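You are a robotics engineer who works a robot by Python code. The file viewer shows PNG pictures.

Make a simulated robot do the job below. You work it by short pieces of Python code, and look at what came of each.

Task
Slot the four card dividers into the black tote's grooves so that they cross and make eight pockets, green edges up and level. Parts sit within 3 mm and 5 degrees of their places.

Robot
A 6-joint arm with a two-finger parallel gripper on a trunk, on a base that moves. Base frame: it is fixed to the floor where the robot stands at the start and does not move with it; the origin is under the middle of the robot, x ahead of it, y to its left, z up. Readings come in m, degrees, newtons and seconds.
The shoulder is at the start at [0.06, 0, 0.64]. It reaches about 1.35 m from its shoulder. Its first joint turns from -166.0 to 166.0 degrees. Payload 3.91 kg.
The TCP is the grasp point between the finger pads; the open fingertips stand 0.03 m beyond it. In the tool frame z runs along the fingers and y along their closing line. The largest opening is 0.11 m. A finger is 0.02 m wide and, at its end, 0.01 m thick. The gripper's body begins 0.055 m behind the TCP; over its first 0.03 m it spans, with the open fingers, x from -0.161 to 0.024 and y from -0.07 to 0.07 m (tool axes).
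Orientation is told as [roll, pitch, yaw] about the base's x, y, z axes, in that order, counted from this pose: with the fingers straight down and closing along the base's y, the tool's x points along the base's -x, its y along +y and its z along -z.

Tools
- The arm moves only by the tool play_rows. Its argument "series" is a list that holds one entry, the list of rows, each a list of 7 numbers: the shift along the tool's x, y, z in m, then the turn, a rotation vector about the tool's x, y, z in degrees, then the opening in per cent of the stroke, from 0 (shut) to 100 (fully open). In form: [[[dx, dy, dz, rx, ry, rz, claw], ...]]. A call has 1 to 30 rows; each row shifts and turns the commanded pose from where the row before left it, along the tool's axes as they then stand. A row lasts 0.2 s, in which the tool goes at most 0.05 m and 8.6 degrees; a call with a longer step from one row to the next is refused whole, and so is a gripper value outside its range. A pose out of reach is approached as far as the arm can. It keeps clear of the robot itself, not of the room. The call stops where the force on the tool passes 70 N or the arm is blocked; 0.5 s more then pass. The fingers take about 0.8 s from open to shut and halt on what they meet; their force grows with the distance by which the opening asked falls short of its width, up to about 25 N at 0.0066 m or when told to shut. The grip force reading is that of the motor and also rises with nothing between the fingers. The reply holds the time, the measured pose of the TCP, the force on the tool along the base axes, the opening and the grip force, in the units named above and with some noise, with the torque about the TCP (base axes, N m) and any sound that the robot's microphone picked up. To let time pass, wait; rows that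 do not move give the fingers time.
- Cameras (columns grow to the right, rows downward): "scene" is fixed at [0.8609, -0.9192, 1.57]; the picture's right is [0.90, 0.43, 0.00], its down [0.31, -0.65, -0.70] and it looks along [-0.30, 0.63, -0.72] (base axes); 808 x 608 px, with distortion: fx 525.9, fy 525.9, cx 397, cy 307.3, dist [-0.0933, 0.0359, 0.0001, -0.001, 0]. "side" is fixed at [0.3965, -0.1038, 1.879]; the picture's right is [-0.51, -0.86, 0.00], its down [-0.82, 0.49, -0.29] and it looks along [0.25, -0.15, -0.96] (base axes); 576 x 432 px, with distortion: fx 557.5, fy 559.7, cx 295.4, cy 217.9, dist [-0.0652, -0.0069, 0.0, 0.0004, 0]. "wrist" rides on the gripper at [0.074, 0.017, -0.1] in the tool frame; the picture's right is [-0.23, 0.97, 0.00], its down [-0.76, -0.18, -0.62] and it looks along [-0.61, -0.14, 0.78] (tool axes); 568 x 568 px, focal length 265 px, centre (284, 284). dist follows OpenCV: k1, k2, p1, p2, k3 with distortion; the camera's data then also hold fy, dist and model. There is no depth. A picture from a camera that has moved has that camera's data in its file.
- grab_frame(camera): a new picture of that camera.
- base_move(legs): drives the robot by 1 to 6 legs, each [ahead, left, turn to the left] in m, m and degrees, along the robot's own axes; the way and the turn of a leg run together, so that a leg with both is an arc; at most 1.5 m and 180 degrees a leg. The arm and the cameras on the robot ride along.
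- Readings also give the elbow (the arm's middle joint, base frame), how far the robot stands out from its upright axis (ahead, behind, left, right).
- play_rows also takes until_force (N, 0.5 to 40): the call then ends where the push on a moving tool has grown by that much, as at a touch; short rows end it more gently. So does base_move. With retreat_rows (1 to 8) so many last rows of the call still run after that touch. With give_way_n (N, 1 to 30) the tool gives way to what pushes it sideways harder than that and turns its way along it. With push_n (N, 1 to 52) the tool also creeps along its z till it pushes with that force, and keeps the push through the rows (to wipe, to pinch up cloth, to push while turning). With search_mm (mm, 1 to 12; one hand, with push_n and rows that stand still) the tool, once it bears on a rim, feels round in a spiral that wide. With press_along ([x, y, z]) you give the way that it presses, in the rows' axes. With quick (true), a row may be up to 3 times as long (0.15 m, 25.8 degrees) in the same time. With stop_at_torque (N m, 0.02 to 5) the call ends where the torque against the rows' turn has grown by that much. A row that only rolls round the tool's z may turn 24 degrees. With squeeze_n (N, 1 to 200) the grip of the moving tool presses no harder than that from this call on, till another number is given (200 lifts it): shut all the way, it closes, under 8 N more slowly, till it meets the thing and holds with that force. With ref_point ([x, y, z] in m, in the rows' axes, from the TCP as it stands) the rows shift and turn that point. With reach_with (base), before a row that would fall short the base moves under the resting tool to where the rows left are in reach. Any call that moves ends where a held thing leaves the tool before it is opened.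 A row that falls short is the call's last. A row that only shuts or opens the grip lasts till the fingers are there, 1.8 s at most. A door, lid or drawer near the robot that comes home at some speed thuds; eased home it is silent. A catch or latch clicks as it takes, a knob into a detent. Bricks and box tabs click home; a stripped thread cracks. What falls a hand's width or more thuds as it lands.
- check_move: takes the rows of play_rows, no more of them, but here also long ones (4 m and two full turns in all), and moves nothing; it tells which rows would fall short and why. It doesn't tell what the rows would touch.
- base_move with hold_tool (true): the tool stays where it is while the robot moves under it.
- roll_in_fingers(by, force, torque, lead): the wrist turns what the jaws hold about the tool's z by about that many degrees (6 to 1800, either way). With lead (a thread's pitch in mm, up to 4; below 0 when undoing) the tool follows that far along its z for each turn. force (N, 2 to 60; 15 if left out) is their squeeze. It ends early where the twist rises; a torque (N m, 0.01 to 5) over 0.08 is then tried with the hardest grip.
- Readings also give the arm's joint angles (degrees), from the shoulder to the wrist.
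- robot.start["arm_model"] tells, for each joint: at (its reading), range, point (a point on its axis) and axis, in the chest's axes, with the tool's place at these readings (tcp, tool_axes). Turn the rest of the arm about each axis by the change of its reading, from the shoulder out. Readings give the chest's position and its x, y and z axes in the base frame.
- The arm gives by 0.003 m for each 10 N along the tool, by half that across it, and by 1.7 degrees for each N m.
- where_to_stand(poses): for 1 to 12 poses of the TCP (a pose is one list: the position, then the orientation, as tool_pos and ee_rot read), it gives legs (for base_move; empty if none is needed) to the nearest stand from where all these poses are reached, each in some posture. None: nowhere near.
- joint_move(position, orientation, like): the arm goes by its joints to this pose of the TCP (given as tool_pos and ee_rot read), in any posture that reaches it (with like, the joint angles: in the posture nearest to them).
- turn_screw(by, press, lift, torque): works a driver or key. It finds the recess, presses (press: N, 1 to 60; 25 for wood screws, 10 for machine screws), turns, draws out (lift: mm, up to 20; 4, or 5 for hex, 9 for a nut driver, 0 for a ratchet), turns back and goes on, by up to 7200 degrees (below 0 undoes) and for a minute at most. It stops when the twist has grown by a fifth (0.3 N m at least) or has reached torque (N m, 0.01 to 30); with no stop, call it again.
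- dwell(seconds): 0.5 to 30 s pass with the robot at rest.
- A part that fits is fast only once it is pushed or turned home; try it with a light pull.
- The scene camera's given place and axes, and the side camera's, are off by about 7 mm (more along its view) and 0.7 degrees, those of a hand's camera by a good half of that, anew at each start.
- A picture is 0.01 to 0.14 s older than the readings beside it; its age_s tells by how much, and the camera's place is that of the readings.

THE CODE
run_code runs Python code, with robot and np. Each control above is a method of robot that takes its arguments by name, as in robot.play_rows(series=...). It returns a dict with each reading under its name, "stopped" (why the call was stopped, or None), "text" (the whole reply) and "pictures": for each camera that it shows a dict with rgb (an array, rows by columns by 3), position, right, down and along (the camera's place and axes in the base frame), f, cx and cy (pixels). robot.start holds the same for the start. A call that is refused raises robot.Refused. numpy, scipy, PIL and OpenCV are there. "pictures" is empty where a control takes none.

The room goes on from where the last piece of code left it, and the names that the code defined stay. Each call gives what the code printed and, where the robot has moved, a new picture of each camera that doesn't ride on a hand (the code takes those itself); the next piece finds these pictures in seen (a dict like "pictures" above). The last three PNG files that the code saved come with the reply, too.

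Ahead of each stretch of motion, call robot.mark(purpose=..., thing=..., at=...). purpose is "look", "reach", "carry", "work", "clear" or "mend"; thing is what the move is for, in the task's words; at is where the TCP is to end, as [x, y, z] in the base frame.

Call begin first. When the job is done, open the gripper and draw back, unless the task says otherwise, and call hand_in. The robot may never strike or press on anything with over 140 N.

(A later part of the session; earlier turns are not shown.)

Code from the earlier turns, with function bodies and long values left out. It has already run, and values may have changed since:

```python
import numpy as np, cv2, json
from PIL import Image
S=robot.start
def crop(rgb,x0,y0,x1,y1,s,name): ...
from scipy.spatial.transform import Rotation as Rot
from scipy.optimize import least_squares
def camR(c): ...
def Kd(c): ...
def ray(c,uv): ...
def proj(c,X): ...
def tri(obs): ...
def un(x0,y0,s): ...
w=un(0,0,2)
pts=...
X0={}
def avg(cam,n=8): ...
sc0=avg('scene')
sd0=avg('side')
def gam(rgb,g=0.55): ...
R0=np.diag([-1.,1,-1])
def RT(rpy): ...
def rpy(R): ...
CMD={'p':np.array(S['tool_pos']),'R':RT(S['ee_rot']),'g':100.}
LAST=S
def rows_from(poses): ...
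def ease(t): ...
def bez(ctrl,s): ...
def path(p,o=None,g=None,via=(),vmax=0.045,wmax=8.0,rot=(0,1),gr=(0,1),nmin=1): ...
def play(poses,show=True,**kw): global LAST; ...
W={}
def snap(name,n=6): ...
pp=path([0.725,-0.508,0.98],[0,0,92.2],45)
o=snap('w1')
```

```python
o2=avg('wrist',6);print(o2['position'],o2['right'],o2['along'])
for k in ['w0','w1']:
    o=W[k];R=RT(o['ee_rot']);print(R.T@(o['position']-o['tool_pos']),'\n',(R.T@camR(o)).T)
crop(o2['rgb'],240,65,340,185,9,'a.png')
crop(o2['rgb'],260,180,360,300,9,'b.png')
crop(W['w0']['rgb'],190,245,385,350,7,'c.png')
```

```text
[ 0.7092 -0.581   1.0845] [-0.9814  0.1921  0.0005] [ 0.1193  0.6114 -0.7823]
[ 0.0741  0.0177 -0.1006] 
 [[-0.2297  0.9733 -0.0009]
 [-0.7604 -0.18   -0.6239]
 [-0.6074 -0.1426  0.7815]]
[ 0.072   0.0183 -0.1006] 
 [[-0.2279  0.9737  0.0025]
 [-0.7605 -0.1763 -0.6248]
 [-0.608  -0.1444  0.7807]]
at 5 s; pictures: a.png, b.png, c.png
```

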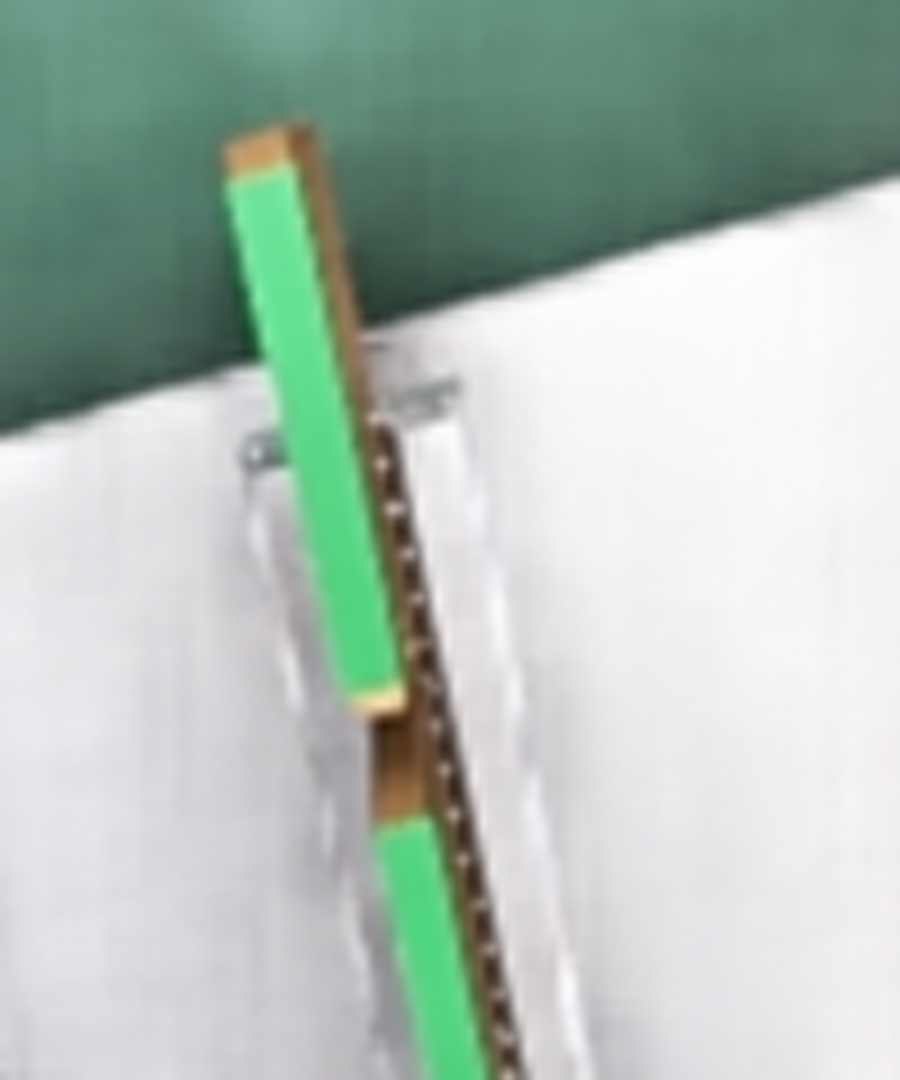

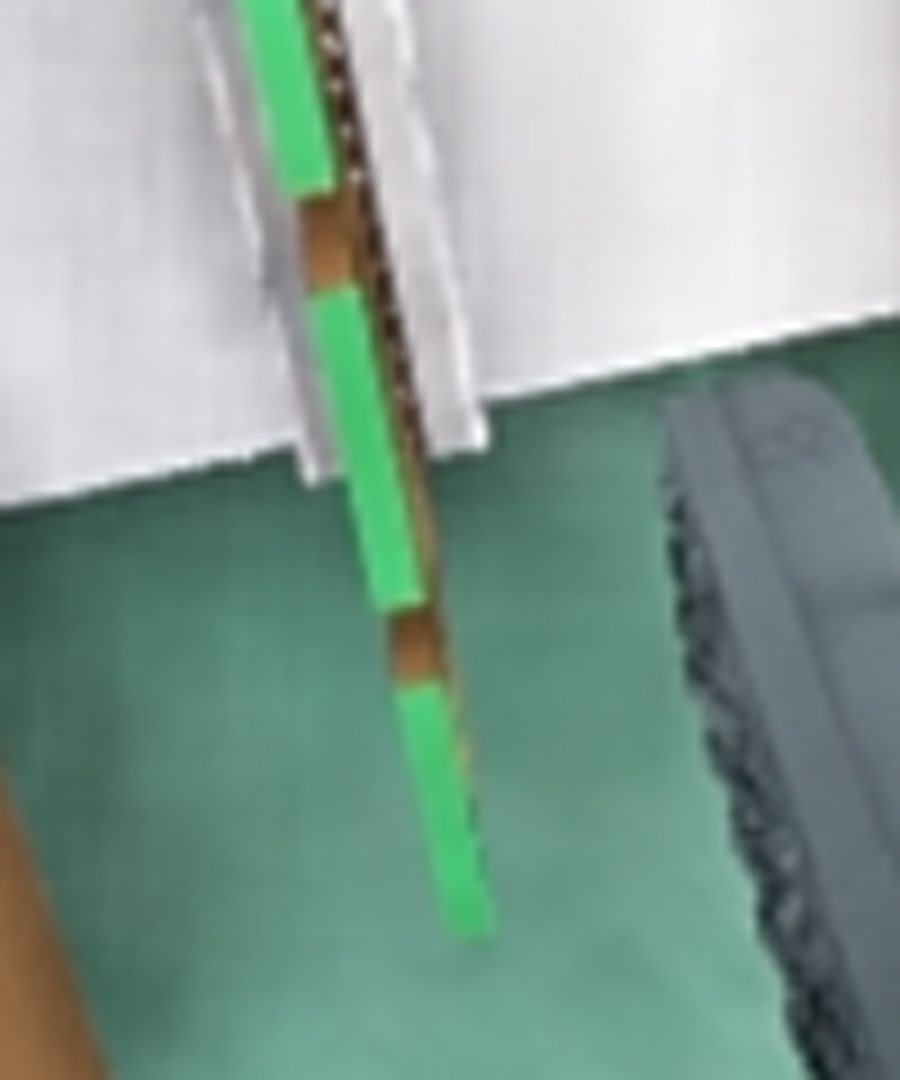

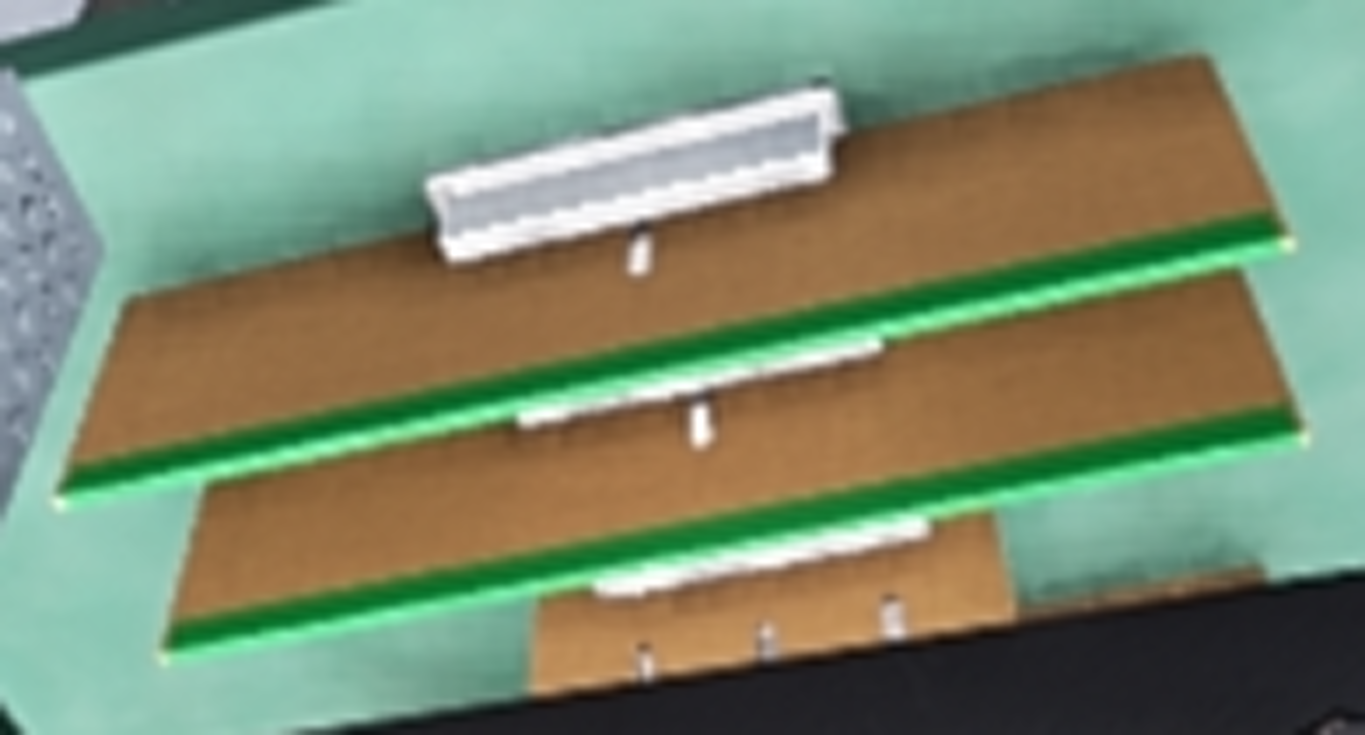

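```python
def onz(c,uv,z):
    o,v=ray(c,uv);return o+v*(z-o[2])/v[2]
e=un(240,65,9);f=un(260,180,9);g_=un(190,245,7)
segs=[e(262,170),e(376,694),e(407,820),f(310,192),f(334,289),f(401,607),f(420,684),f(473,938)]
for s in segs: print(onz(W['w1'],(s[0]+.5,s[1]+.5),0.885))
# point observations
OBS=[]
for k,(p,q) in pts.items(): OBS+= [('scene',k,p),('side',k,q)]
OBS+=[('w0','A+t',g_(1290,243)),('w0','A-t',g_(59,501)),('w0','B+t',g_(1304,438)),('w0','B-t',g_(163,658)),
 ('w1','C-t',e(260,160)),('w1','C+t',f(474,942))]
# rack plate corners (top face)
OBS+=[('w1','R+-',w(417,246))]
IMG={'scene':sc0,'side':sd0}
def corr(c,x):
    c=dict(c);R=camR(c);U,_,Vt=np.linalg.svd(R);R=U@Vt
    c['position']=c['position']+R@x[:3];R=R@Rot.from_rotvec(x[3:6]).as_matrix()
    c['right'],c['down'],c['along']=R.T;c['cx']-=.5;c['cy']-=.5;return c
names=list(pts)
def cams(x): return {'scene':corr(sc0,x[:6]),'side':corr(sd0,x[6:12]),**{k:corr(v,x[12:18]) for k,v in W.items()}}
sig=np.r_[[.005,.005,.008],[np.radians(.5)]*3,[.005,.005,.008],[np.radians(.5)]*3,[.003,.003,.004],[np.radians(.3)]*3]
def res(x):
    C=cams(x);X=dict(zip(names,x[18:].reshape(-1,3)))
    return np.r_[np.concatenate([(proj(C[c],X[k])[0]-uv)/(.8 if k.endswith('b') else .4) for c,k,uv in OBS if k in X]),x[:18]/sig]
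s=least_squares(res,np.r_[np.zeros(18),np.concatenate([X0[k] for k in names])],loss='soft_l1')
xc=s.x[:18];print(xc.reshape(3,6),s.cost)
X1=dict(zip(names,s.x[18:].reshape(-1,3)))
for p,q in [('A+t','A-t'),('B+t','B-t'),('C+t','C-t'),('D+t','D-t'),('T-+','T--'),('T++','T+-'),('T++','T-+'),('T+-','T--'),('B+b','B-b')]:
    v=X1[p]-X1[q];print(p,q,np.linalg.norm(v),np.degrees(np.arctan2(v[1],v[0])),(X1[p]+X1[q])/2,v[2])
```

```text
[ 0.7189 -0.5776  0.885 ]
[ 0.7176 -0.5454  0.885 ]
[ 0.7169 -0.5364  0.885 ]
[ 0.7161 -0.5034  0.885 ]
[ 0.7154 -0.4944  0.885 ]
[ 0.7143 -0.4613  0.885 ]
[ 0.7137 -0.4523  0.885 ]
[ 0.7127 -0.4194  0.885 ]
[[ 0.0011 -0.0073  0.0014  0.0056 -0.0107  0.0055]
 [ 0.0035  0.0009  0.0145  0.0035  0.0008  0.0024]
 [-0.0023 -0.0013 -0.0023  0.0005  0.0008  0.0031]] 9.453783123222477
A+t A-t 0.31740551054294447 92.2583670125522 [ 0.5726 -0.5117  0.8977] 0.0006987390005835925
B+t B-t 0.3173434587409199 92.26384219909629 [ 0.6375 -0.5094  0.8982] 0.0007380506432855816
C+t C-t 0.1494598478741159 92.19666508463976 [ 0.7168 -0.5064  0.8978] 0.0009012554003339224
D+t D-t 0.31805102086580533 92.30495707062242 [ 0.781  -0.5037  0.898 ] -5.645047572055972e-06
T-+ T-- 0.32578038454561636 100.56595468705179 [ 0.675  -0.0163  0.8845] 0.0006316142061977281
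T++ T+- 0.3255972128224465 100.74186837735263 [0.8309 0.0119 0.8858] 0.0008148263813052559
T++ T-+ 0.1579250191707273 10.21148385685812 [0.7228 0.1578 0.8855] 0.00131889425417675
T+- T-- 0.15892218813301628 10.280452584667568 [ 0.783  -0.1623  0.8848] 0.0011356820790692224
B+b B-b 0.31789436823395695 92.19672617516034 [ 0.6366 -0.509   0.8166] 0.0033617293506241763
at 5 s; pictures: none, as the robot has not moved
```

```python
def orth(R): U,_,Vt=np.linalg.svd(R);return U@Vt
def nominal():
    Rs=[RT(o['ee_rot']).T@orth(camR(o)) for o in W.values()]
    Rc=orth(np.mean(Rs,0))
    ts=[(orth(camR(o))@Rc.T).T@(o['position']-o['tool_pos']) for o in W.values()]
    return Rc,np.mean(ts,0),np.std(ts,0)
def toolpose(o):
    Rc,tc,_=nominal();R=orth(camR(o))@Rc.T;return o['position']-R@tc,R
def meas():
    return toolpose(robot.grab_frame(camera='wrist')['pictures']['wrist'])
def sync():
    p,R=meas();print('meas',p,rpy(R),'off',(p-CMD['p'])*1000,rpy(R)-rpy(CMD['R']));CMD['p'],CMD['R']=p,R
def rep():
    p,R=meas();print('meas',p,rpy(R),'off',(p-CMD['p'])*1000,rpy(R)-rpy(CMD['R']))
sync()
robot.mark(purpose='reach',thing='short card divider',at=[0.7168,-0.5064,0.889])
r=play(path([0.7168,-0.5064,0.889],[0,0,92.2],25,via=[[0.7168,-0.5064,0.95]],vmax=0.025))
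o=snap('w2');rep()
crop(o['rgb'],0,0,568,568,2,'a.png')
```

```text
meas [ 0.7243 -0.5075  0.9838] [ 0.0957  0.0879 92.152 ] off [-0.7061  0.4818  3.7523] [ 0.0957  0.0879 -0.048 ]
t: 6.7
tool_pos: [0.717, -0.5079, 0.888]
ee_rot: [-0.2, -0.4, 92.1]
force: [0.3, -0.4, -0.6]
torque: [0.03, -0.02, 0.0]
width: 0.0291
grasp_force: 0.0
joint angles: [37.9, 23.6, 0.0, 78.2, 0.4, 78.0, -130.0]
elbow: [0.2803, -0.1704, 1.166]
joints allow a turn about the tool's z of: [300.0, -40.0]
robot x, y, heading: [-0.0026, -0.002, -0.1]
stands out: [0.779, 0.305, 0.305, 0.609]
chest position: [0.0631, -0.0016, 0.6394]
chest axes: [[1.0, 0.0, -0.0041], [0.0, 1.0, 0.0025], [0.0041, -0.0025, 1.0]]
cmd [ 0.7168 -0.5064  0.889 ] [ 0.   0.  92.2]
meas [ 0.7159 -0.5079  0.888 ] [-0.1807 -0.3511 92.1607] off [-0.9439 -1.4759 -0.9557] [-0.1807 -0.3511 -0.0393]
at 7 s; pictures: scene, side, a.png
```

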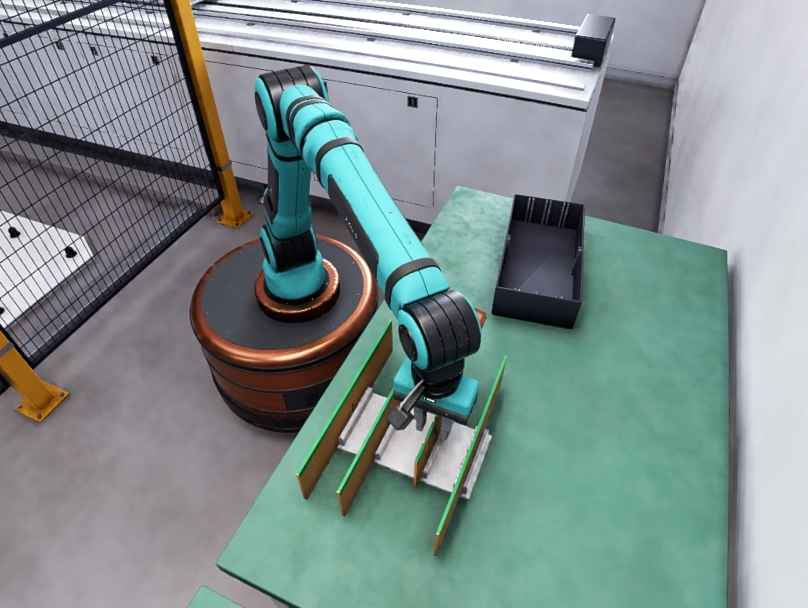

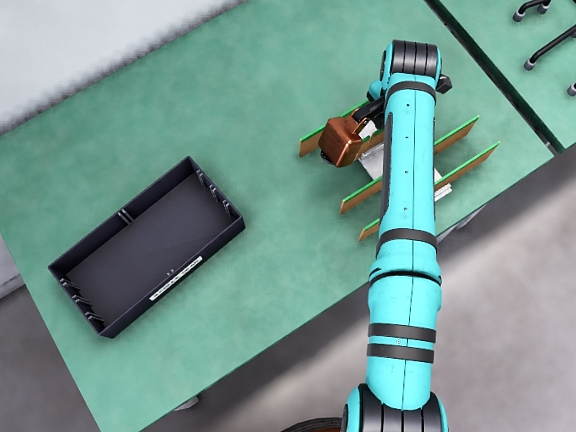

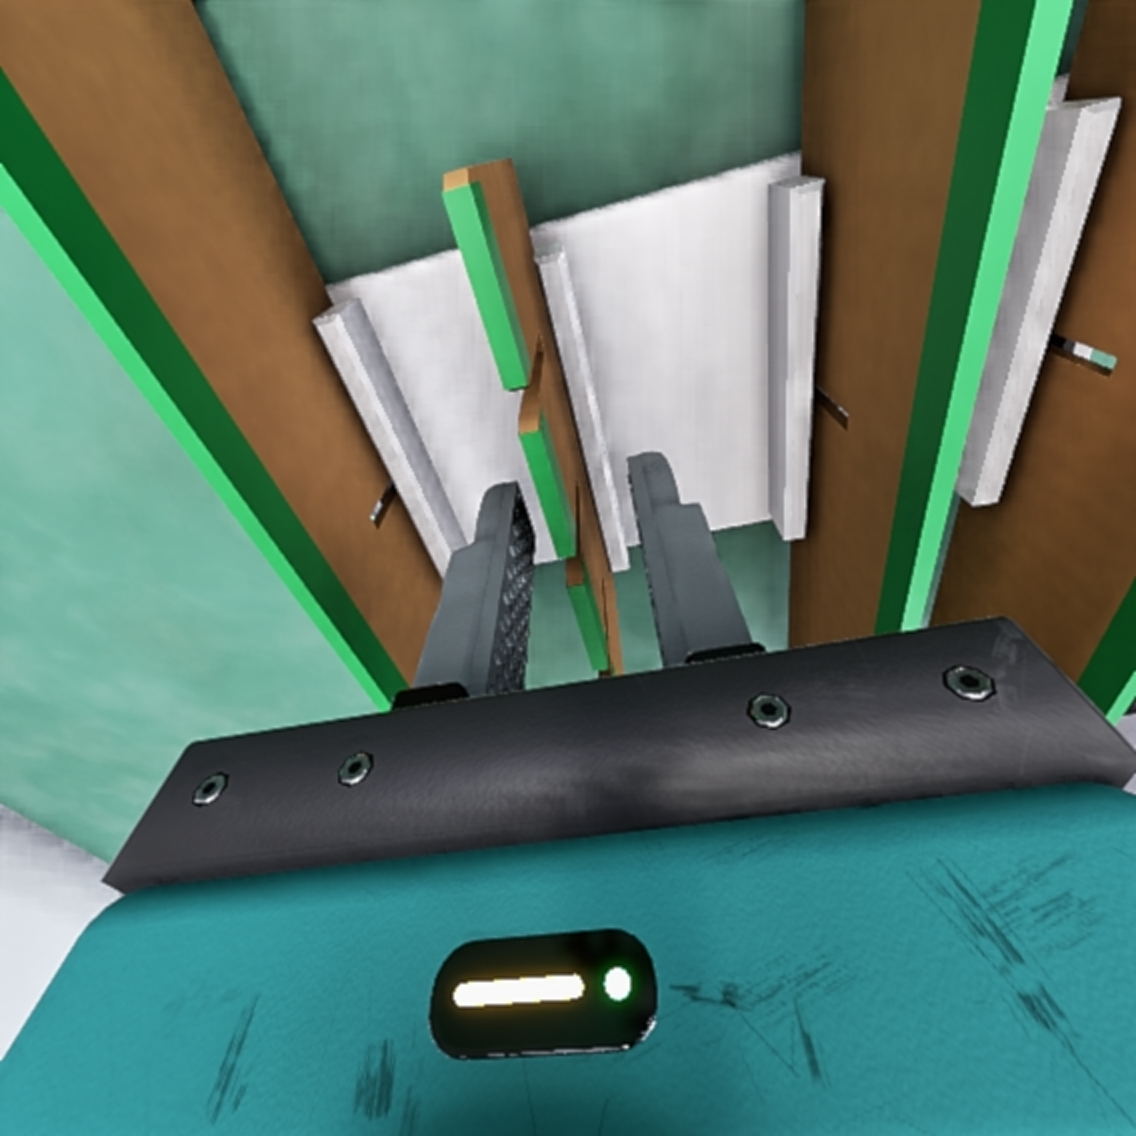

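```python
from scipy.ndimage import map_coordinates
PAR={};PRI={}
def addp(k,v,s,m=None):
    v=np.atleast_1d(np.array(v,float));PAR[k]=v.copy();PRI[k]=(v.copy() if m is None else np.array(m,float)*np.ones(len(v)),np.array(s,float)*np.ones(len(v)))
D2R=np.pi/180
for i,k in enumerate(['scene','side','wrist']): addp('c_'+k,xc[6*i:6*i+6],sig[6*i:6*i+6],0)
addp('Ll',0.3195,.005);addp('Ls',0.151,.005);addp('th',0.004,.001);addp('H',0.081,.005);addp('gb',0.010,.003);addp('sp',0.0385,.002);addp('gw',0.0085,.002);addp('sw',0.0055,.002);addp('ch',0.0015,.001);addp('sd',0.04,.004)
for k,p in dict(A=[0.5726,-0.5117,0.898],B=[0.6375,-0.5094,0.898],C=[0.7168,-0.5064,0.898],D=[0.781,-0.5037,0.898]).items():
    addp(k,p+[0,0,92.25*D2R],[.01,.01,.01,2*D2R,.02*D2R,1*D2R])
def frame(v):
    a,b,c=v[3:6];ca,sa,cb,sb,cc,sc=np.cos(a),np.sin(a),np.cos(b),np.sin(b),np.cos(c),np.sin(c)
    return v[:3],np.array([[cc*cb,cc*sb*sa-sc*ca,cc*sb*ca+sc*sa],[sc*cb,sc*sb*sa+cc*ca,sc*sb*ca-cc*sa],[-sb,cb*sa,cb*ca]])
def m_long(Q):
    L,t,H,gb,sw,ch,sd=[Q[k][0] for k in ['Ll','th','H','gb','sw','ch','sd']];E=[];h=L/2
    for s in (-1,1):
        v=s*t/2
        E+=[[(-h+ch,v,0),(h-ch,v,0)],[(-h+ch,v,-gb),(h-ch,v,-gb)],[(-h+.004,v,-H),(-.065,v,-H)],[(.065,v,-H),(h-.004,v,-H)],[(-h,v,-.012),(-h,v,-H+.004)],[(h,v,-.012),(h,v,-H+.004)]]
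    return np.array(E),[((-h,-t/2,-H),(h,t/2,0))]
def m_short(Q):
    L,t,H,gb,sw,ch,sp,gw,sd=[Q[k][0] for k in ['Ls','th','H','gb','sw','ch','sp','gw','sd']];E=[];h=L/2;B=[((-h,-t/2,-H),(h,t/2,-sd))]
    for u0,u1 in [(-h+ch,-sp-gw/2),(-sp+gw/2,-gw/2),(gw/2,sp-gw/2),(sp+gw/2,h-ch)]:
        for s in (-1,1):
            v=s*t/2;E+=[[(u0,v,0),(u1,v,0)],[(u0,v,-gb),(u1,v,-gb)]]
        E+=[[(u0,-t/2,0),(u0,t/2,0)],[(u1,-t/2,0),(u1,t/2,0)]];B.append(((u0,-t/2,-H),(u1,t/2,0)))
    for s in (-1,1):
        v=s*t/2;E+=[[(-h+.004,v,-H),(-.06,v,-H)],[(.06,v,-H),(h-.004,v,-H)],[(-h,v,-.012),(-h,v,-H+.004)],[(h,v,-.012),(h,v,-H+.004)]]
    return np.array(E),B
MOD={'A':m_long,'B':m_long,'D':m_long,'C':m_short}
INHAND=set()
IM={}
def addim(name,o,cam,objs,mask=None,occ=()):
    o=dict(o);o['R']=orth(camR(o));o['cam']=cam;o['objs']=objs;o['occ']=list(occ)
    m=np.zeros(o['rgb'].shape[:2],np.uint8)
    for pl in (mask or []): cv2.fillPoly(m,[np.array(pl).round().astype(np.int32)],1)
    o['mask']=m;IM[name]=o
    if cam=='wrist': addp('i_'+name,np.zeros(6),[.00008]*3+[.015*D2R]*3)
def rv2R(r): return cv2.Rodrigues(np.array(r,float))[0]
def campose(Q,n):
    o=IM[n];x=Q['c_'+o['cam']]+(Q['i_'+n] if 'i_'+n in Q else 0)
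    return o['position']+o['R']@x[:3],o['R']@rv2R(x[3:])
def camd(n,Q=None):
    p,R=campose(Q or PAR,n);c=dict(IM[n]);c['position']=p;c['right'],c['down'],c['along']=R.T;c['cx']-=.5;c['cy']-=.5;return c
RC0,TC0,_=nominal()
def objframe(Q,k,n):
    p,R=frame(Q[k])
    if k in INHAND:
        o=IM[n];x=Q['i_'+n] if 'i_'+n in Q else np.zeros(6)
        if 'hand' in o: o=IM[o['hand']]
        Rt=o['R']@rv2R(x[3:])@RC0.T;pt=o['position']+o['R']@x[:3]-Rt@TC0;Rt=Rt@R0
        return pt+Rt@p,Rt@R
    return p,R
def hidden(n,X,cp):
    hid=np.zeros(len(X),bool)
    for k in IM[n]['objs']+IM[n]['occ']:
        p,R=objframe(PAR,k,n);Y=(X-p)@R;c=(cp-p)@R;d=c-Y;d[np.abs(d)<1e-12]=1e-12
        for lo,hi in MOD[k](PAR)[1]:
            t0=(np.array(lo)+2e-6-Y)/d;t1=(np.array(hi)-2e-6-Y)/d
            a=np.minimum(t0,t1).max(1);b=np.maximum(t0,t1).min(1);hid|=(b>np.maximum(a,0))&(a<1)
    return hid
def samples(n,step=2.0):
    c=camd(n);o=IM[n];h,w_=o['mask'].shape;out=[]
    for k in o['objs']:
        p,R=objframe(PAR,k,n);E=MOD[k](PAR)[0]@R.T+p
        for j,(A,B) in enumerate(E):
            s=np.linspace(0,1,600)[:,None];X=A+(B-A)*s;q=(X-c['position'])@camR(c)
            ok=(q[:,2]>.02)&(np.abs(q[:,0]/q[:,2])<1.2)&(np.abs(q[:,1]/q[:,2])<1.2)
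            if ok.sum()<3: continue
            X=X[ok];uv=proj(c,X);l=np.r_[0,np.cumsum(np.linalg.norm(np.diff(uv,axis=0),axis=1))]
            if l[-1]<3.2: continue
            m=int((l[-1]-3.2)/step)+1;ls=l[-1]/2+(np.arange(m)-(m-1)/2)*step
            idx=np.clip(np.searchsorted(l,ls),1,len(l)-1);t=uv[idx]-uv[idx-1];t/=np.linalg.norm(t,axis=1)[:,None]
            X=X[idx];uv=uv[idx];ok=(uv[:,0]>4)&(uv[:,0]<w_-5)&(uv[:,1]>4)&(uv[:,1]<h-5)
            X,uv,t=X[ok],uv[ok],t[ok]
            if not len(X): continue
            ok=(o['mask'][uv[:,1].round().astype(int),uv[:,0].round().astype(int)]==0)&~hidden(n,X,c['position'])
            if ok.any(): out.append((k,j,uv[ok],t[ok]))
    return out
MEAS={}
from scipy.spatial import cKDTree
def measure(n,rng=2.0,thr=7,minsep=2.2):
    o=IM[n];c=camd(n);K,d=Kd(c);sm=samples(n);out=[]
    img=o['rgbf']
    for i,(k,j,uv,t) in enumerate(sm):
        nr=np.c_[-t[:,1],t[:,0]]
        oth=[s[2] for ii,s in enumerate(sm) if ii!=i and abs(s[3][0]@t[0])>.9]
        sep=np.full(len(uv),99.)
        if oth:
            O=np.concatenate(oth);dd,ii=cKDTree(O).query(uv);sep=np.where(np.abs(((O[ii]-uv)*t).sum(1))<2,np.abs(((O[ii]-uv)*nr).sum(1)),99)
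        ds=np.arange(-rng-1.5,rng+1.51,.1);prof=0
        for a_ in (-.5,.5):
            Pp=uv[:,None]+a_*t[:,None]+ds[None,:,None]*nr[:,None]
            prof=prof+np.stack([map_coordinates(img[...,ch],[Pp[...,1],Pp[...,0]],order=1) for ch in range(3)],-1)/2
        gr=np.linalg.norm(prof[:,10:]-prof[:,:-10],axis=-1);dm=ds[5:-5];ptsl=[]
        for q in range(len(uv)):
            if sep[q]<minsep: continue
            lim=min(rng,sep[q]/2);sel=np.abs(dm)<=lim;ii=np.argmax(np.where(sel,gr[q],-1))
            if gr[q,ii]<thr or abs(dm[ii])>lim-.11: continue
            ww=np.clip(gr[q]-.5*gr[q,ii],0,None)*(np.abs(dm-dm[ii])<1.3);ptsl.append(uv[q]+nr[q]*(ww@dm)/ww.sum())
        if ptsl:
            pu=np.array(ptsl);nn=cv2.undistortPoints(pu[:,None],K,d)[:,0];out.append((k,j,pu,np.c_[nn,np.ones(len(nn))]))
    G={}
    for k in o['objs']:
        L=[x for x in out if x[0]==k]
        if L: G[k]=(np.concatenate([[x[1]]*len(x[2]) for x in L]),np.concatenate([x[3] for x in L]),np.concatenate([[1/np.sqrt(1+len(x[2])/6)]*len(x[2]) for x in L]),np.concatenate([x[2] for x in L]))
    MEAS[n]=G
PTS=[]  # (image, obj, local point fn, uv, sigma)
EXTRA=[]
def imres(Q,n,raw=False,cache=None):
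    cp,Rc=campose(Q,n);out=[];cache={} if cache is None else cache
    for k,(j,ry,wt,_) in MEAS[n].items():
        if MOD[k] not in cache: cache[MOD[k]]=MOD[k](Q)[0]
        p,R=objframe(Q,k,n);E=(cache[MOD[k]]@R.T+p-cp)@Rc;N=np.cross(E[:,0],E[:,1]);N/=np.linalg.norm(N[:,:2],axis=1)[:,None]+1e-15
        r=(N[j]*ry).sum(1)*IM[n]['f']
        out.append(r if raw else np.sign(r)*np.sqrt(np.log1p((r/.35)**2))*.35/.2*wt)
    return np.concatenate(out) if out else np.zeros(0)
COV={}
def solve(free=None,ims=None,verbose=True):
    ims=ims or list(IM);free=free or [k for k in PAR if not k.startswith('i_') or k[2:] in ims]
    sl={};i=0
    for k in free: sl[k]=slice(i,i+len(PAR[k]));i+=len(PAR[k])
    x0=np.concatenate([PAR[k] for k in free]);m=np.concatenate([PRI[k][0] for k in free]);s=np.concatenate([PRI[k][1] for k in free])
    def fn(x):
        Q=dict(PAR);Q.update({k:x[sl[k]] for k in free});cache={}
        L=[imres(Q,n,cache=cache) for n in ims]+[(x-m)/s]+[np.atleast_1d(e(Q)) for e in EXTRA]
        for n,k,lp,uv,sg in PTS:
            if n in ims:
                p,R=objframe(Q,k,n);L.append((proj(camd(n,Q),p+R@np.array(lp(Q)))[0]-uv)/sg)
        return np.concatenate(L)
    x=x0.copy();r=fn(x);lam=1e-6
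    for it in range(12):
        J=np.stack([(fn(x+1e-7*np.eye(len(x))[i])-r)/1e-7 for i in range(len(x))],1);Hh=J.T@J
        for tr in range(10):
            dx=-np.linalg.solve(Hh+lam*np.diag(np.diag(Hh)),J.T@r);r2=fn(x+dx)
            if r2@r2<r@r: break
            lam*=10
        else: break
        gain=r@r-r2@r2;x=x+dx;r=r2;lam=max(lam/30,1e-10)
        if gain<.05: break
    sd=np.sqrt(np.diag(np.linalg.inv(Hh)))
    for k in free: PAR[k]=x[sl[k]].copy();COV[k]=sd[sl[k]]
    if verbose: print('cost %.0f'%(r@r),{n:(len(imres(PAR,n,True)),round(float(np.median(np.abs(imres(PAR,n,True)))),2)) for n in ims if len(imres(PAR,n,True))})
def show(keys=None):
    for k in keys or PAR:
        v=PAR[k];sc=np.array([1000]*3+[1/D2R]*3) if len(v)==6 else 1000
        print(k,np.round(v*sc,2),'+-',np.round(COV.get(k,0*v)*sc,2))
def overlay(n,name,box=None,s=2,g=1.0,dots=True):
    o=IM[n];h,w_=o['mask'].shape;x0,y0,x1,y1=box or (0,0,w_,h)
    im=cv2.resize(gam(o['rgbf'][y0:y1,x0:x1],g),None,fx=s,fy=s,interpolation=cv2.INTER_CUBIC)
    T=lambda uv:tuple((((uv-[x0,y0]+.5)*s-.5)*16).round().astype(int).tolist())
    for k,j,uv,t in samples(n):
        for q,tt in zip(uv,t): cv2.line(im,T(q-tt*.5),T(q+tt*.5),(255,0,0),1,cv2.LINE_AA,4)
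    if dots:
      for k,v in MEAS.get(n,{}).items():
        for q in v[3]: cv2.circle(im,T(q),12,(255,255,0),-1,cv2.LINE_AA,4)
    Image.fromarray(im).save(name)
BODY=np.array([(0,1136),(0,1040),(95,880),(183,735),(1005,607),(1136,735),(1136,1136)])/2
addim('sc0',sc0,'scene',list('ABCD'))
addim('sd0',sd0,'side',list('ABCD'),[[(460,168),(470,156),(487,155),(540,148),(540,205),(465,205)]])
addim('w0',W['w0'],'wrist',list('ABCD'),[BODY])
addim('w1',W['w1'],'wrist',list('ABCD'),[BODY,np.array([(330,715),(400,555),(445,485),(487,483),(508,540),(485,705)])/2,np.array([(660,440),(715,435),(760,495),(840,640),(715,665),(662,510)])/2])
addim('w2',W['w2'],'wrist',list('ABCD'),[BODY,np.array([(385,710),(395,680),(445,545),(483,480),(522,476),(540,535),(532,700)])/2,np.array([(622,450),(670,445),(708,500),(770,650),(655,670),(626,510)])/2])
addp('zr',0.898,.01)
EXTRA.append(lambda Q:np.array([(Q[k][2]-Q['zr'][0])/.0001 for k in 'ABCD']))
PTS+=[('w2','C',lambda Q:(-Q['Ls'][0]/2+Q['ch'][0],0,0),w(456,187),1.),('w2','C',lambda Q:(-Q['sp'][0]+Q['gw'][0]/2,0,0),w(528,432),1.),('w2','C',lambda Q:(Q['gw'][0]/2,0,0),w(573,585),1.),
 ('w1','C',lambda Q:(-Q['Ls'][0]/2+Q['ch'][0],0,0),segs[0],.5),('w1','C',lambda Q:(-Q['sp'][0]+Q['gw'][0]/2,0,0),segs[2],.5),('w1','C',lambda Q:(Q['gw'][0]/2,0,0),segs[4],.5),('w1','C',lambda Q:(Q['Ls'][0]/2-Q['ch'][0],0,0),segs[7],.5)]
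overlay('w2','a.png',(0,0,568,380),2);overlay('w1','b.png',(0,0,568,380),2)
```

```text
at 7 s; pictures: a.png, b.png
```

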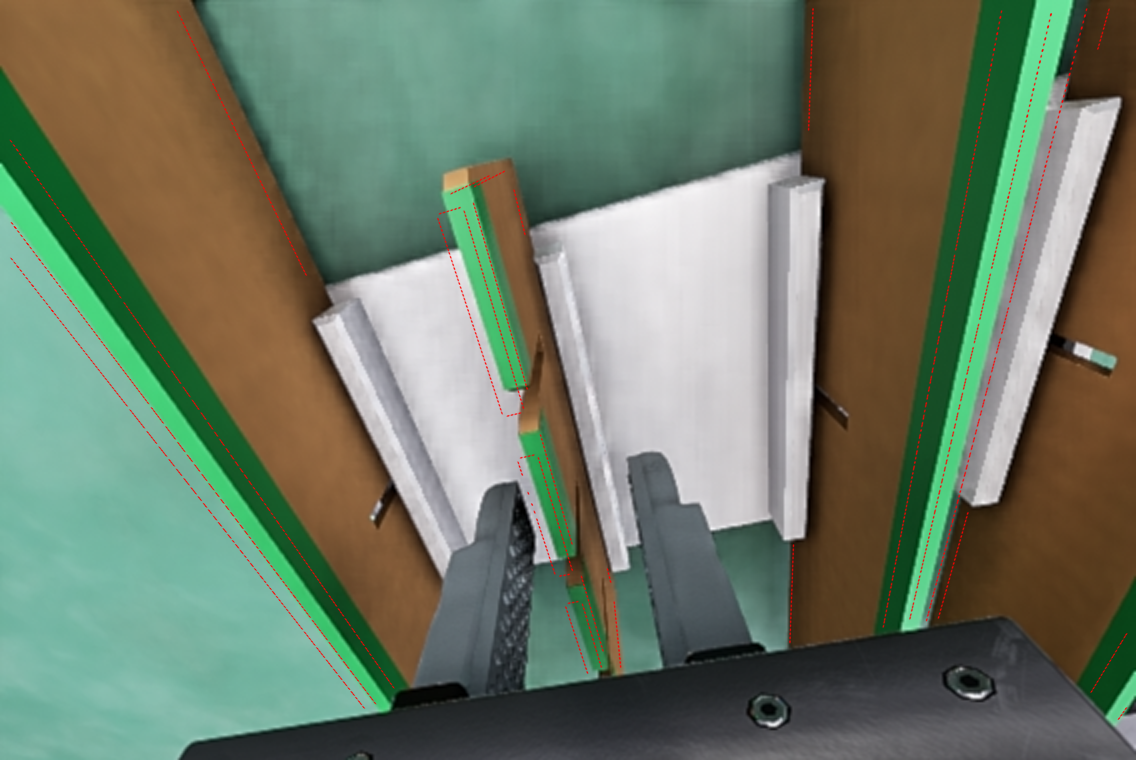

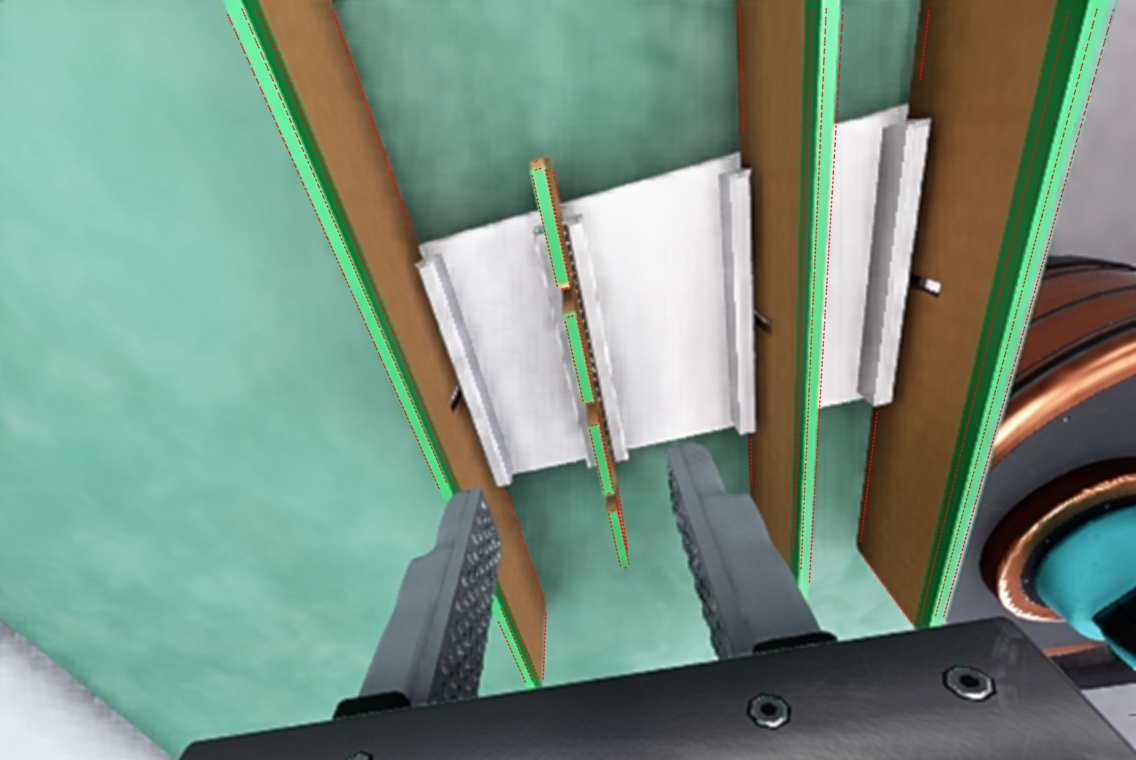

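```python
def lp(key):
    k,sg,tb=key[0],(1 if key[1]=='+' else -1),key[2]
    return lambda Q:(sg*(Q['Ls' if k=='C' else 'Ll'][0]/2-.0007),0,0 if tb=='t' else -Q['H'][0])
for cn,k,uv in OBS:
    if k[0] in 'ABCD' and cn!='w1': PTS.append(({'scene':'sc0','side':'sd0'}.get(cn,cn),k[0],lp(k),uv,.5 if k[2]=='t' else 1.5))
def manual(n,L):
    K,d=Kd(camd(n));G={}
    for k in set(x[0] for x in L):
        l=[x for x in L if x[0]==k];pu=np.array([x[2] for x in l],float);nn=cv2.undistortPoints(pu[:,None],K,d)[:,0]
        G[k]=(np.array([x[1] for x in l]),np.c_[nn,np.ones(len(nn))],np.ones(len(l)),pu)
    MEAS[n]=G
for n in IM: MEAS[n]={}
manual('w2',[('D',6,w(0,163)),('D',6,w(395,700)),('B',0,w(1036,0)),('B',0,w(902,625))])
manual('w1',[('D',6,w(240,0)),('D',6,w(452,490)),('B',0,w(820,0)),('B',0,w(800,580))])
solve();show()
overlay('w2','a.png',(0,0,568,380),2);overlay('w1','b.png',(0,0,568,380),2)
for n,k,l,uv,sg in PTS:
    p,R=objframe(PAR,k,n);print(n,k,np.round(proj(camd(n),p+R@np.array(l(PAR)))[0]-uv,1),end='; ')
```

```text
cost 74 {'w1': (4, 0.13), 'w2': (4, 0.05)}
c_scene [ 1.16 -7.2  -1.8   0.13 -0.65  0.25] +- [3.53 3.61 3.3  0.24 0.22 0.26]
c_side [1.75 1.36 8.21 0.02 0.05 0.05] +- [3.99 4.08 4.34 0.23 0.22 0.22]
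c_wrist [-3.23 -0.13 -2.55  0.78  0.08  0.21] +- [1.17 1.86 2.13 0.11 0.14 0.17]
Ll [321.82] +- [0.99]
Ls [152.78] +- [0.95]
th [2.43] +- [0.65]
H [82.84] +- [2.03]
gb [10.] +- [3.]
sp [40.54] +- [0.41]
gw [8.68] +- [0.83]
sw [5.5] +- [2.]
ch [-0.08] +- [0.51]
sd [40.] +- [4.]
A [ 571.45 -512.05  891.64    0.08   -0.     92.24] +- [0.99 0.89 2.55 1.21 0.02 0.24]
B [ 636.56 -509.52  891.67    0.18   -0.     92.17] +- [0.92 0.91 2.55 0.9  0.02 0.2 ]
C [ 717.23 -506.43  891.64    0.     -0.     92.18] +- [0.94 0.95 2.55 2.   0.02 0.23]
D [ 781.92 -503.52  891.64    0.81    0.     92.62] +- [1.04 1.18 2.55 1.08 0.02 0.2 ]
i_w0 [-0.    0.   -0.01 -0.   -0.   -0.  ] +- [0.08 0.08 0.08 0.01 0.01 0.01]
i_w1 [ 0.04 -0.07 -0.04  0.01  0.    0.01] +- [0.08 0.08 0.08 0.01 0.01 0.01]
i_w2 [-0.04  0.07  0.04 -0.01 -0.   -0.  ] +- [0.08 0.08 0.08 0.01 0.01 0.01]
zr [891.65] +- [2.55]
w2 C [-0.1  1.7]; w2 C [0.4 0.9]; w2 C [0.8 0.7]; w1 C [ 0.  -0.7]; w1 C [-0.3 -0.2]; w1 C [-0.1 -0.4]; w1 C [ 0.1 -0.3]; sc0 A [ 0.1 -0. ]; sd0 A [-0.1 -0.1]; sc0 A [-0.2 -0.2]; sd0 A [-0.2 -0.1]; sc0 A [-0.9  0.3]; sd0 A [-0.8 -0.4]; sc0 B [0.1 0.3]; sd0 B [0.1 0.2]; sc0 B [-0.4 -0.2]; sd0 B [0.2 0.4]; sc0 B [-0.8  1. ]; sd0 B [-0.7 -0.5]; sc0 B [-0.8 -0.3]; sd0 B [-1.  -0.6]; sc0 C [ 0.4 -0.1]; sd0 C [-0.2 -0. ]; sc0 C [-0.2  0.1]; sd0 C [ 0.1 -0.2]; sc0 D [-0.4 -0. ]; sd0 D [0.4 0.2]; sc0 D [0.8 0.1]; sd0 D [-0.1  0. ]; sc0 D [-0.4 -0.2]; sd0 D [-0.3 -1.6]; w0 A [-0.  -0.2]; w0 A [-0.3  0.4]; w0 B [ 0.4 -0.2]; w0 B [-0.2  0.3];
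at 7 s; pictures: a.png, b.png
```

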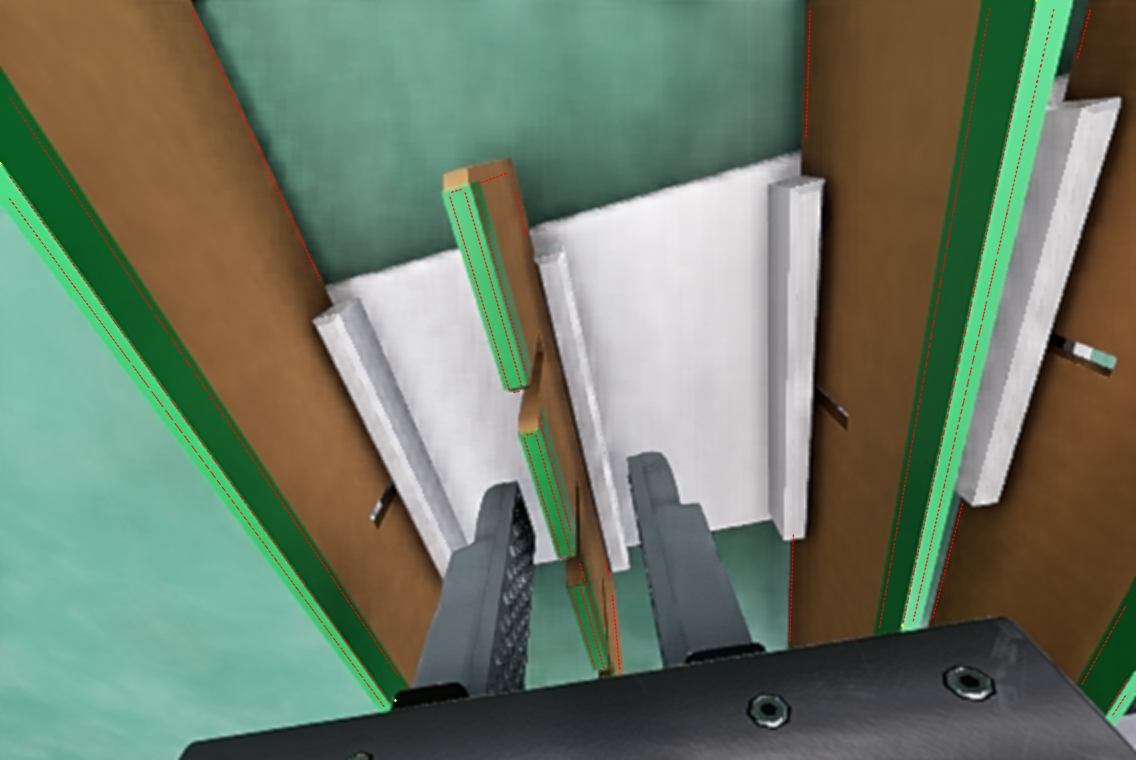

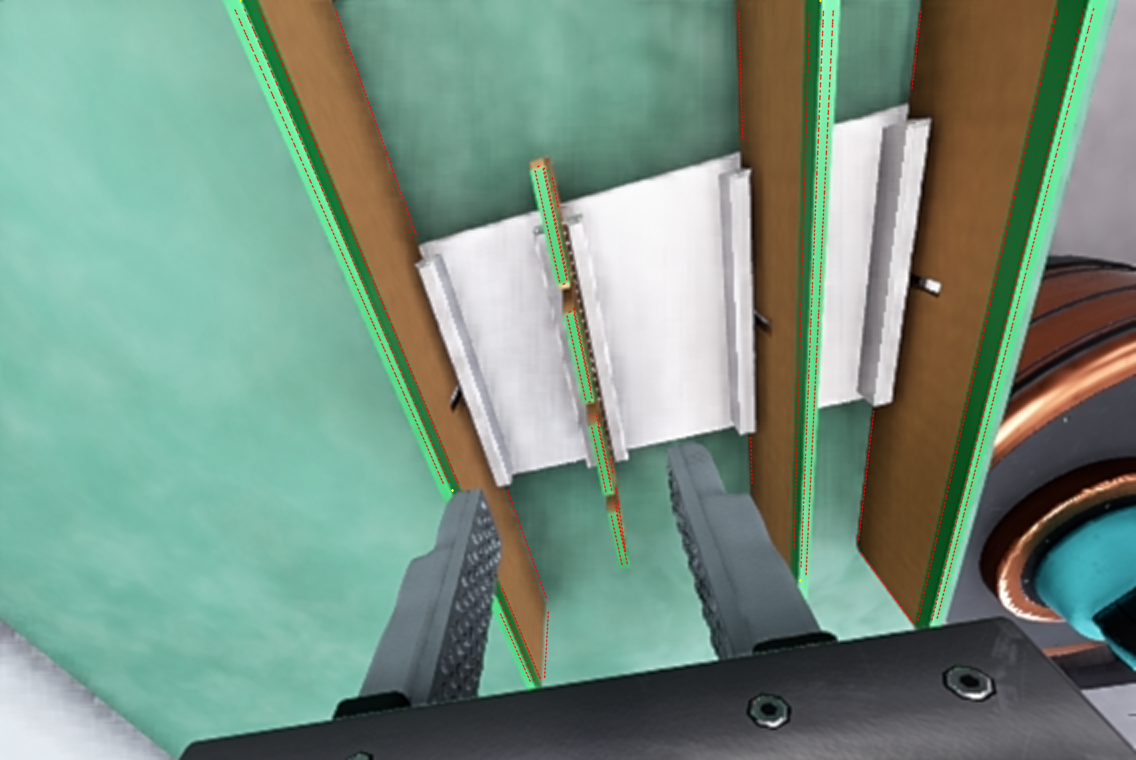

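```python
PAR['th'][:]=.0044;PAR['gb'][:]=.012
PTS[:]=[x[:4]+(x[4]*2,) for x in PTS[7:]]
for rng in (4,3,2,1.5):
    for n in IM: measure(n,rng if n in('w1','w2') else 1.5)
    solve()
    if rng==4: PAR['ch'][:]+=.002;PAR['Ls'][:]+=.004
show()
overlay('w2','a.png',(0,0,568,380),2);overlay('w2','b.png',(205,65,315,235),7,dots=False);overlay('w1','c.png',(0,0,568,380),2)
```

```text
cost 997 {'sc0': (674, 0.18), 'sd0': (313, 0.11), 'w0': (266, 0.12), 'w1': (1539, 0.22), 'w2': (1485, 0.22)}
cost 568 {'sc0': (758, 0.14), 'sd0': (288, 0.08), 'w0': (256, 0.12), 'w1': (1583, 0.15), 'w2': (1468, 0.09)}
cost 561 {'sc0': (747, 0.14), 'sd0': (292, 0.08), 'w0': (258, 0.1), 'w1': (1639, 0.15), 'w2': (1549, 0.09)}
cost 541 {'sc0': (753, 0.14), 'sd0': (293, 0.08), 'w0': (258, 0.1), 'w1': (1672, 0.15), 'w2': (1547, 0.09)}
c_scene [ 5.42 -8.33 -9.22 -0.12 -0.83  0.41] +- [2.25 2.32 2.03 0.12 0.13 0.14]
c_side [ 1.19 -0.71  0.34 -0.08  0.04  0.05] +- [3.18 2.46 2.73 0.12 0.16 0.17]
c_wrist [-5.49 -3.6  -1.1   0.55  0.1   0.19] +- [0.81 1.6  1.91 0.04 0.11 0.14]
Ll [323.23] +- [0.4]
Ls [156.69] +- [0.28]
th [4.46] +- [0.02]
H [85.54] +- [0.16]
gb [11.99] +- [0.04]
sp [40.43] +- [0.09]
gw [8.52] +- [0.07]
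sw [5.5] +- [2.]
ch [1.06] +- [0.06]
sd [40.] +- [4.]
A [ 572.16 -513.83  889.1     0.06   -0.01   92.23] +- [0.68 0.36 2.39 0.07 0.02 0.18]
B [ 638.07 -512.03  889.09    0.09    0.     92.25] +- [0.67 0.41 2.4  0.05 0.02 0.18]
C [ 719.17 -508.71  888.99    0.05    0.     92.28] +- [0.67 0.57 2.39 0.06 0.02 0.17]
D [ 784.99 -506.11  889.02    0.1     0.     92.32] +- [0.67 0.8  2.39 0.06 0.02 0.17]
i_w0 [-0.    0.03 -0.05 -0.01 -0.    0.  ] +- [0.08 0.08 0.08 0.01 0.01 0.01]
i_w1 [ 0.21 -0.25  0.01  0.02  0.02 -0.01] +- [0.07 0.07 0.07 0.01 0.01 0.01]
i_w2 [-0.22  0.21  0.04 -0.01 -0.02  0.01] +- [0.07 0.07 0.07 0.01 0.01 0.01]
zr [889.05] +- [2.39]
at 7 s; pictures: a.png, b.png, c.png
```

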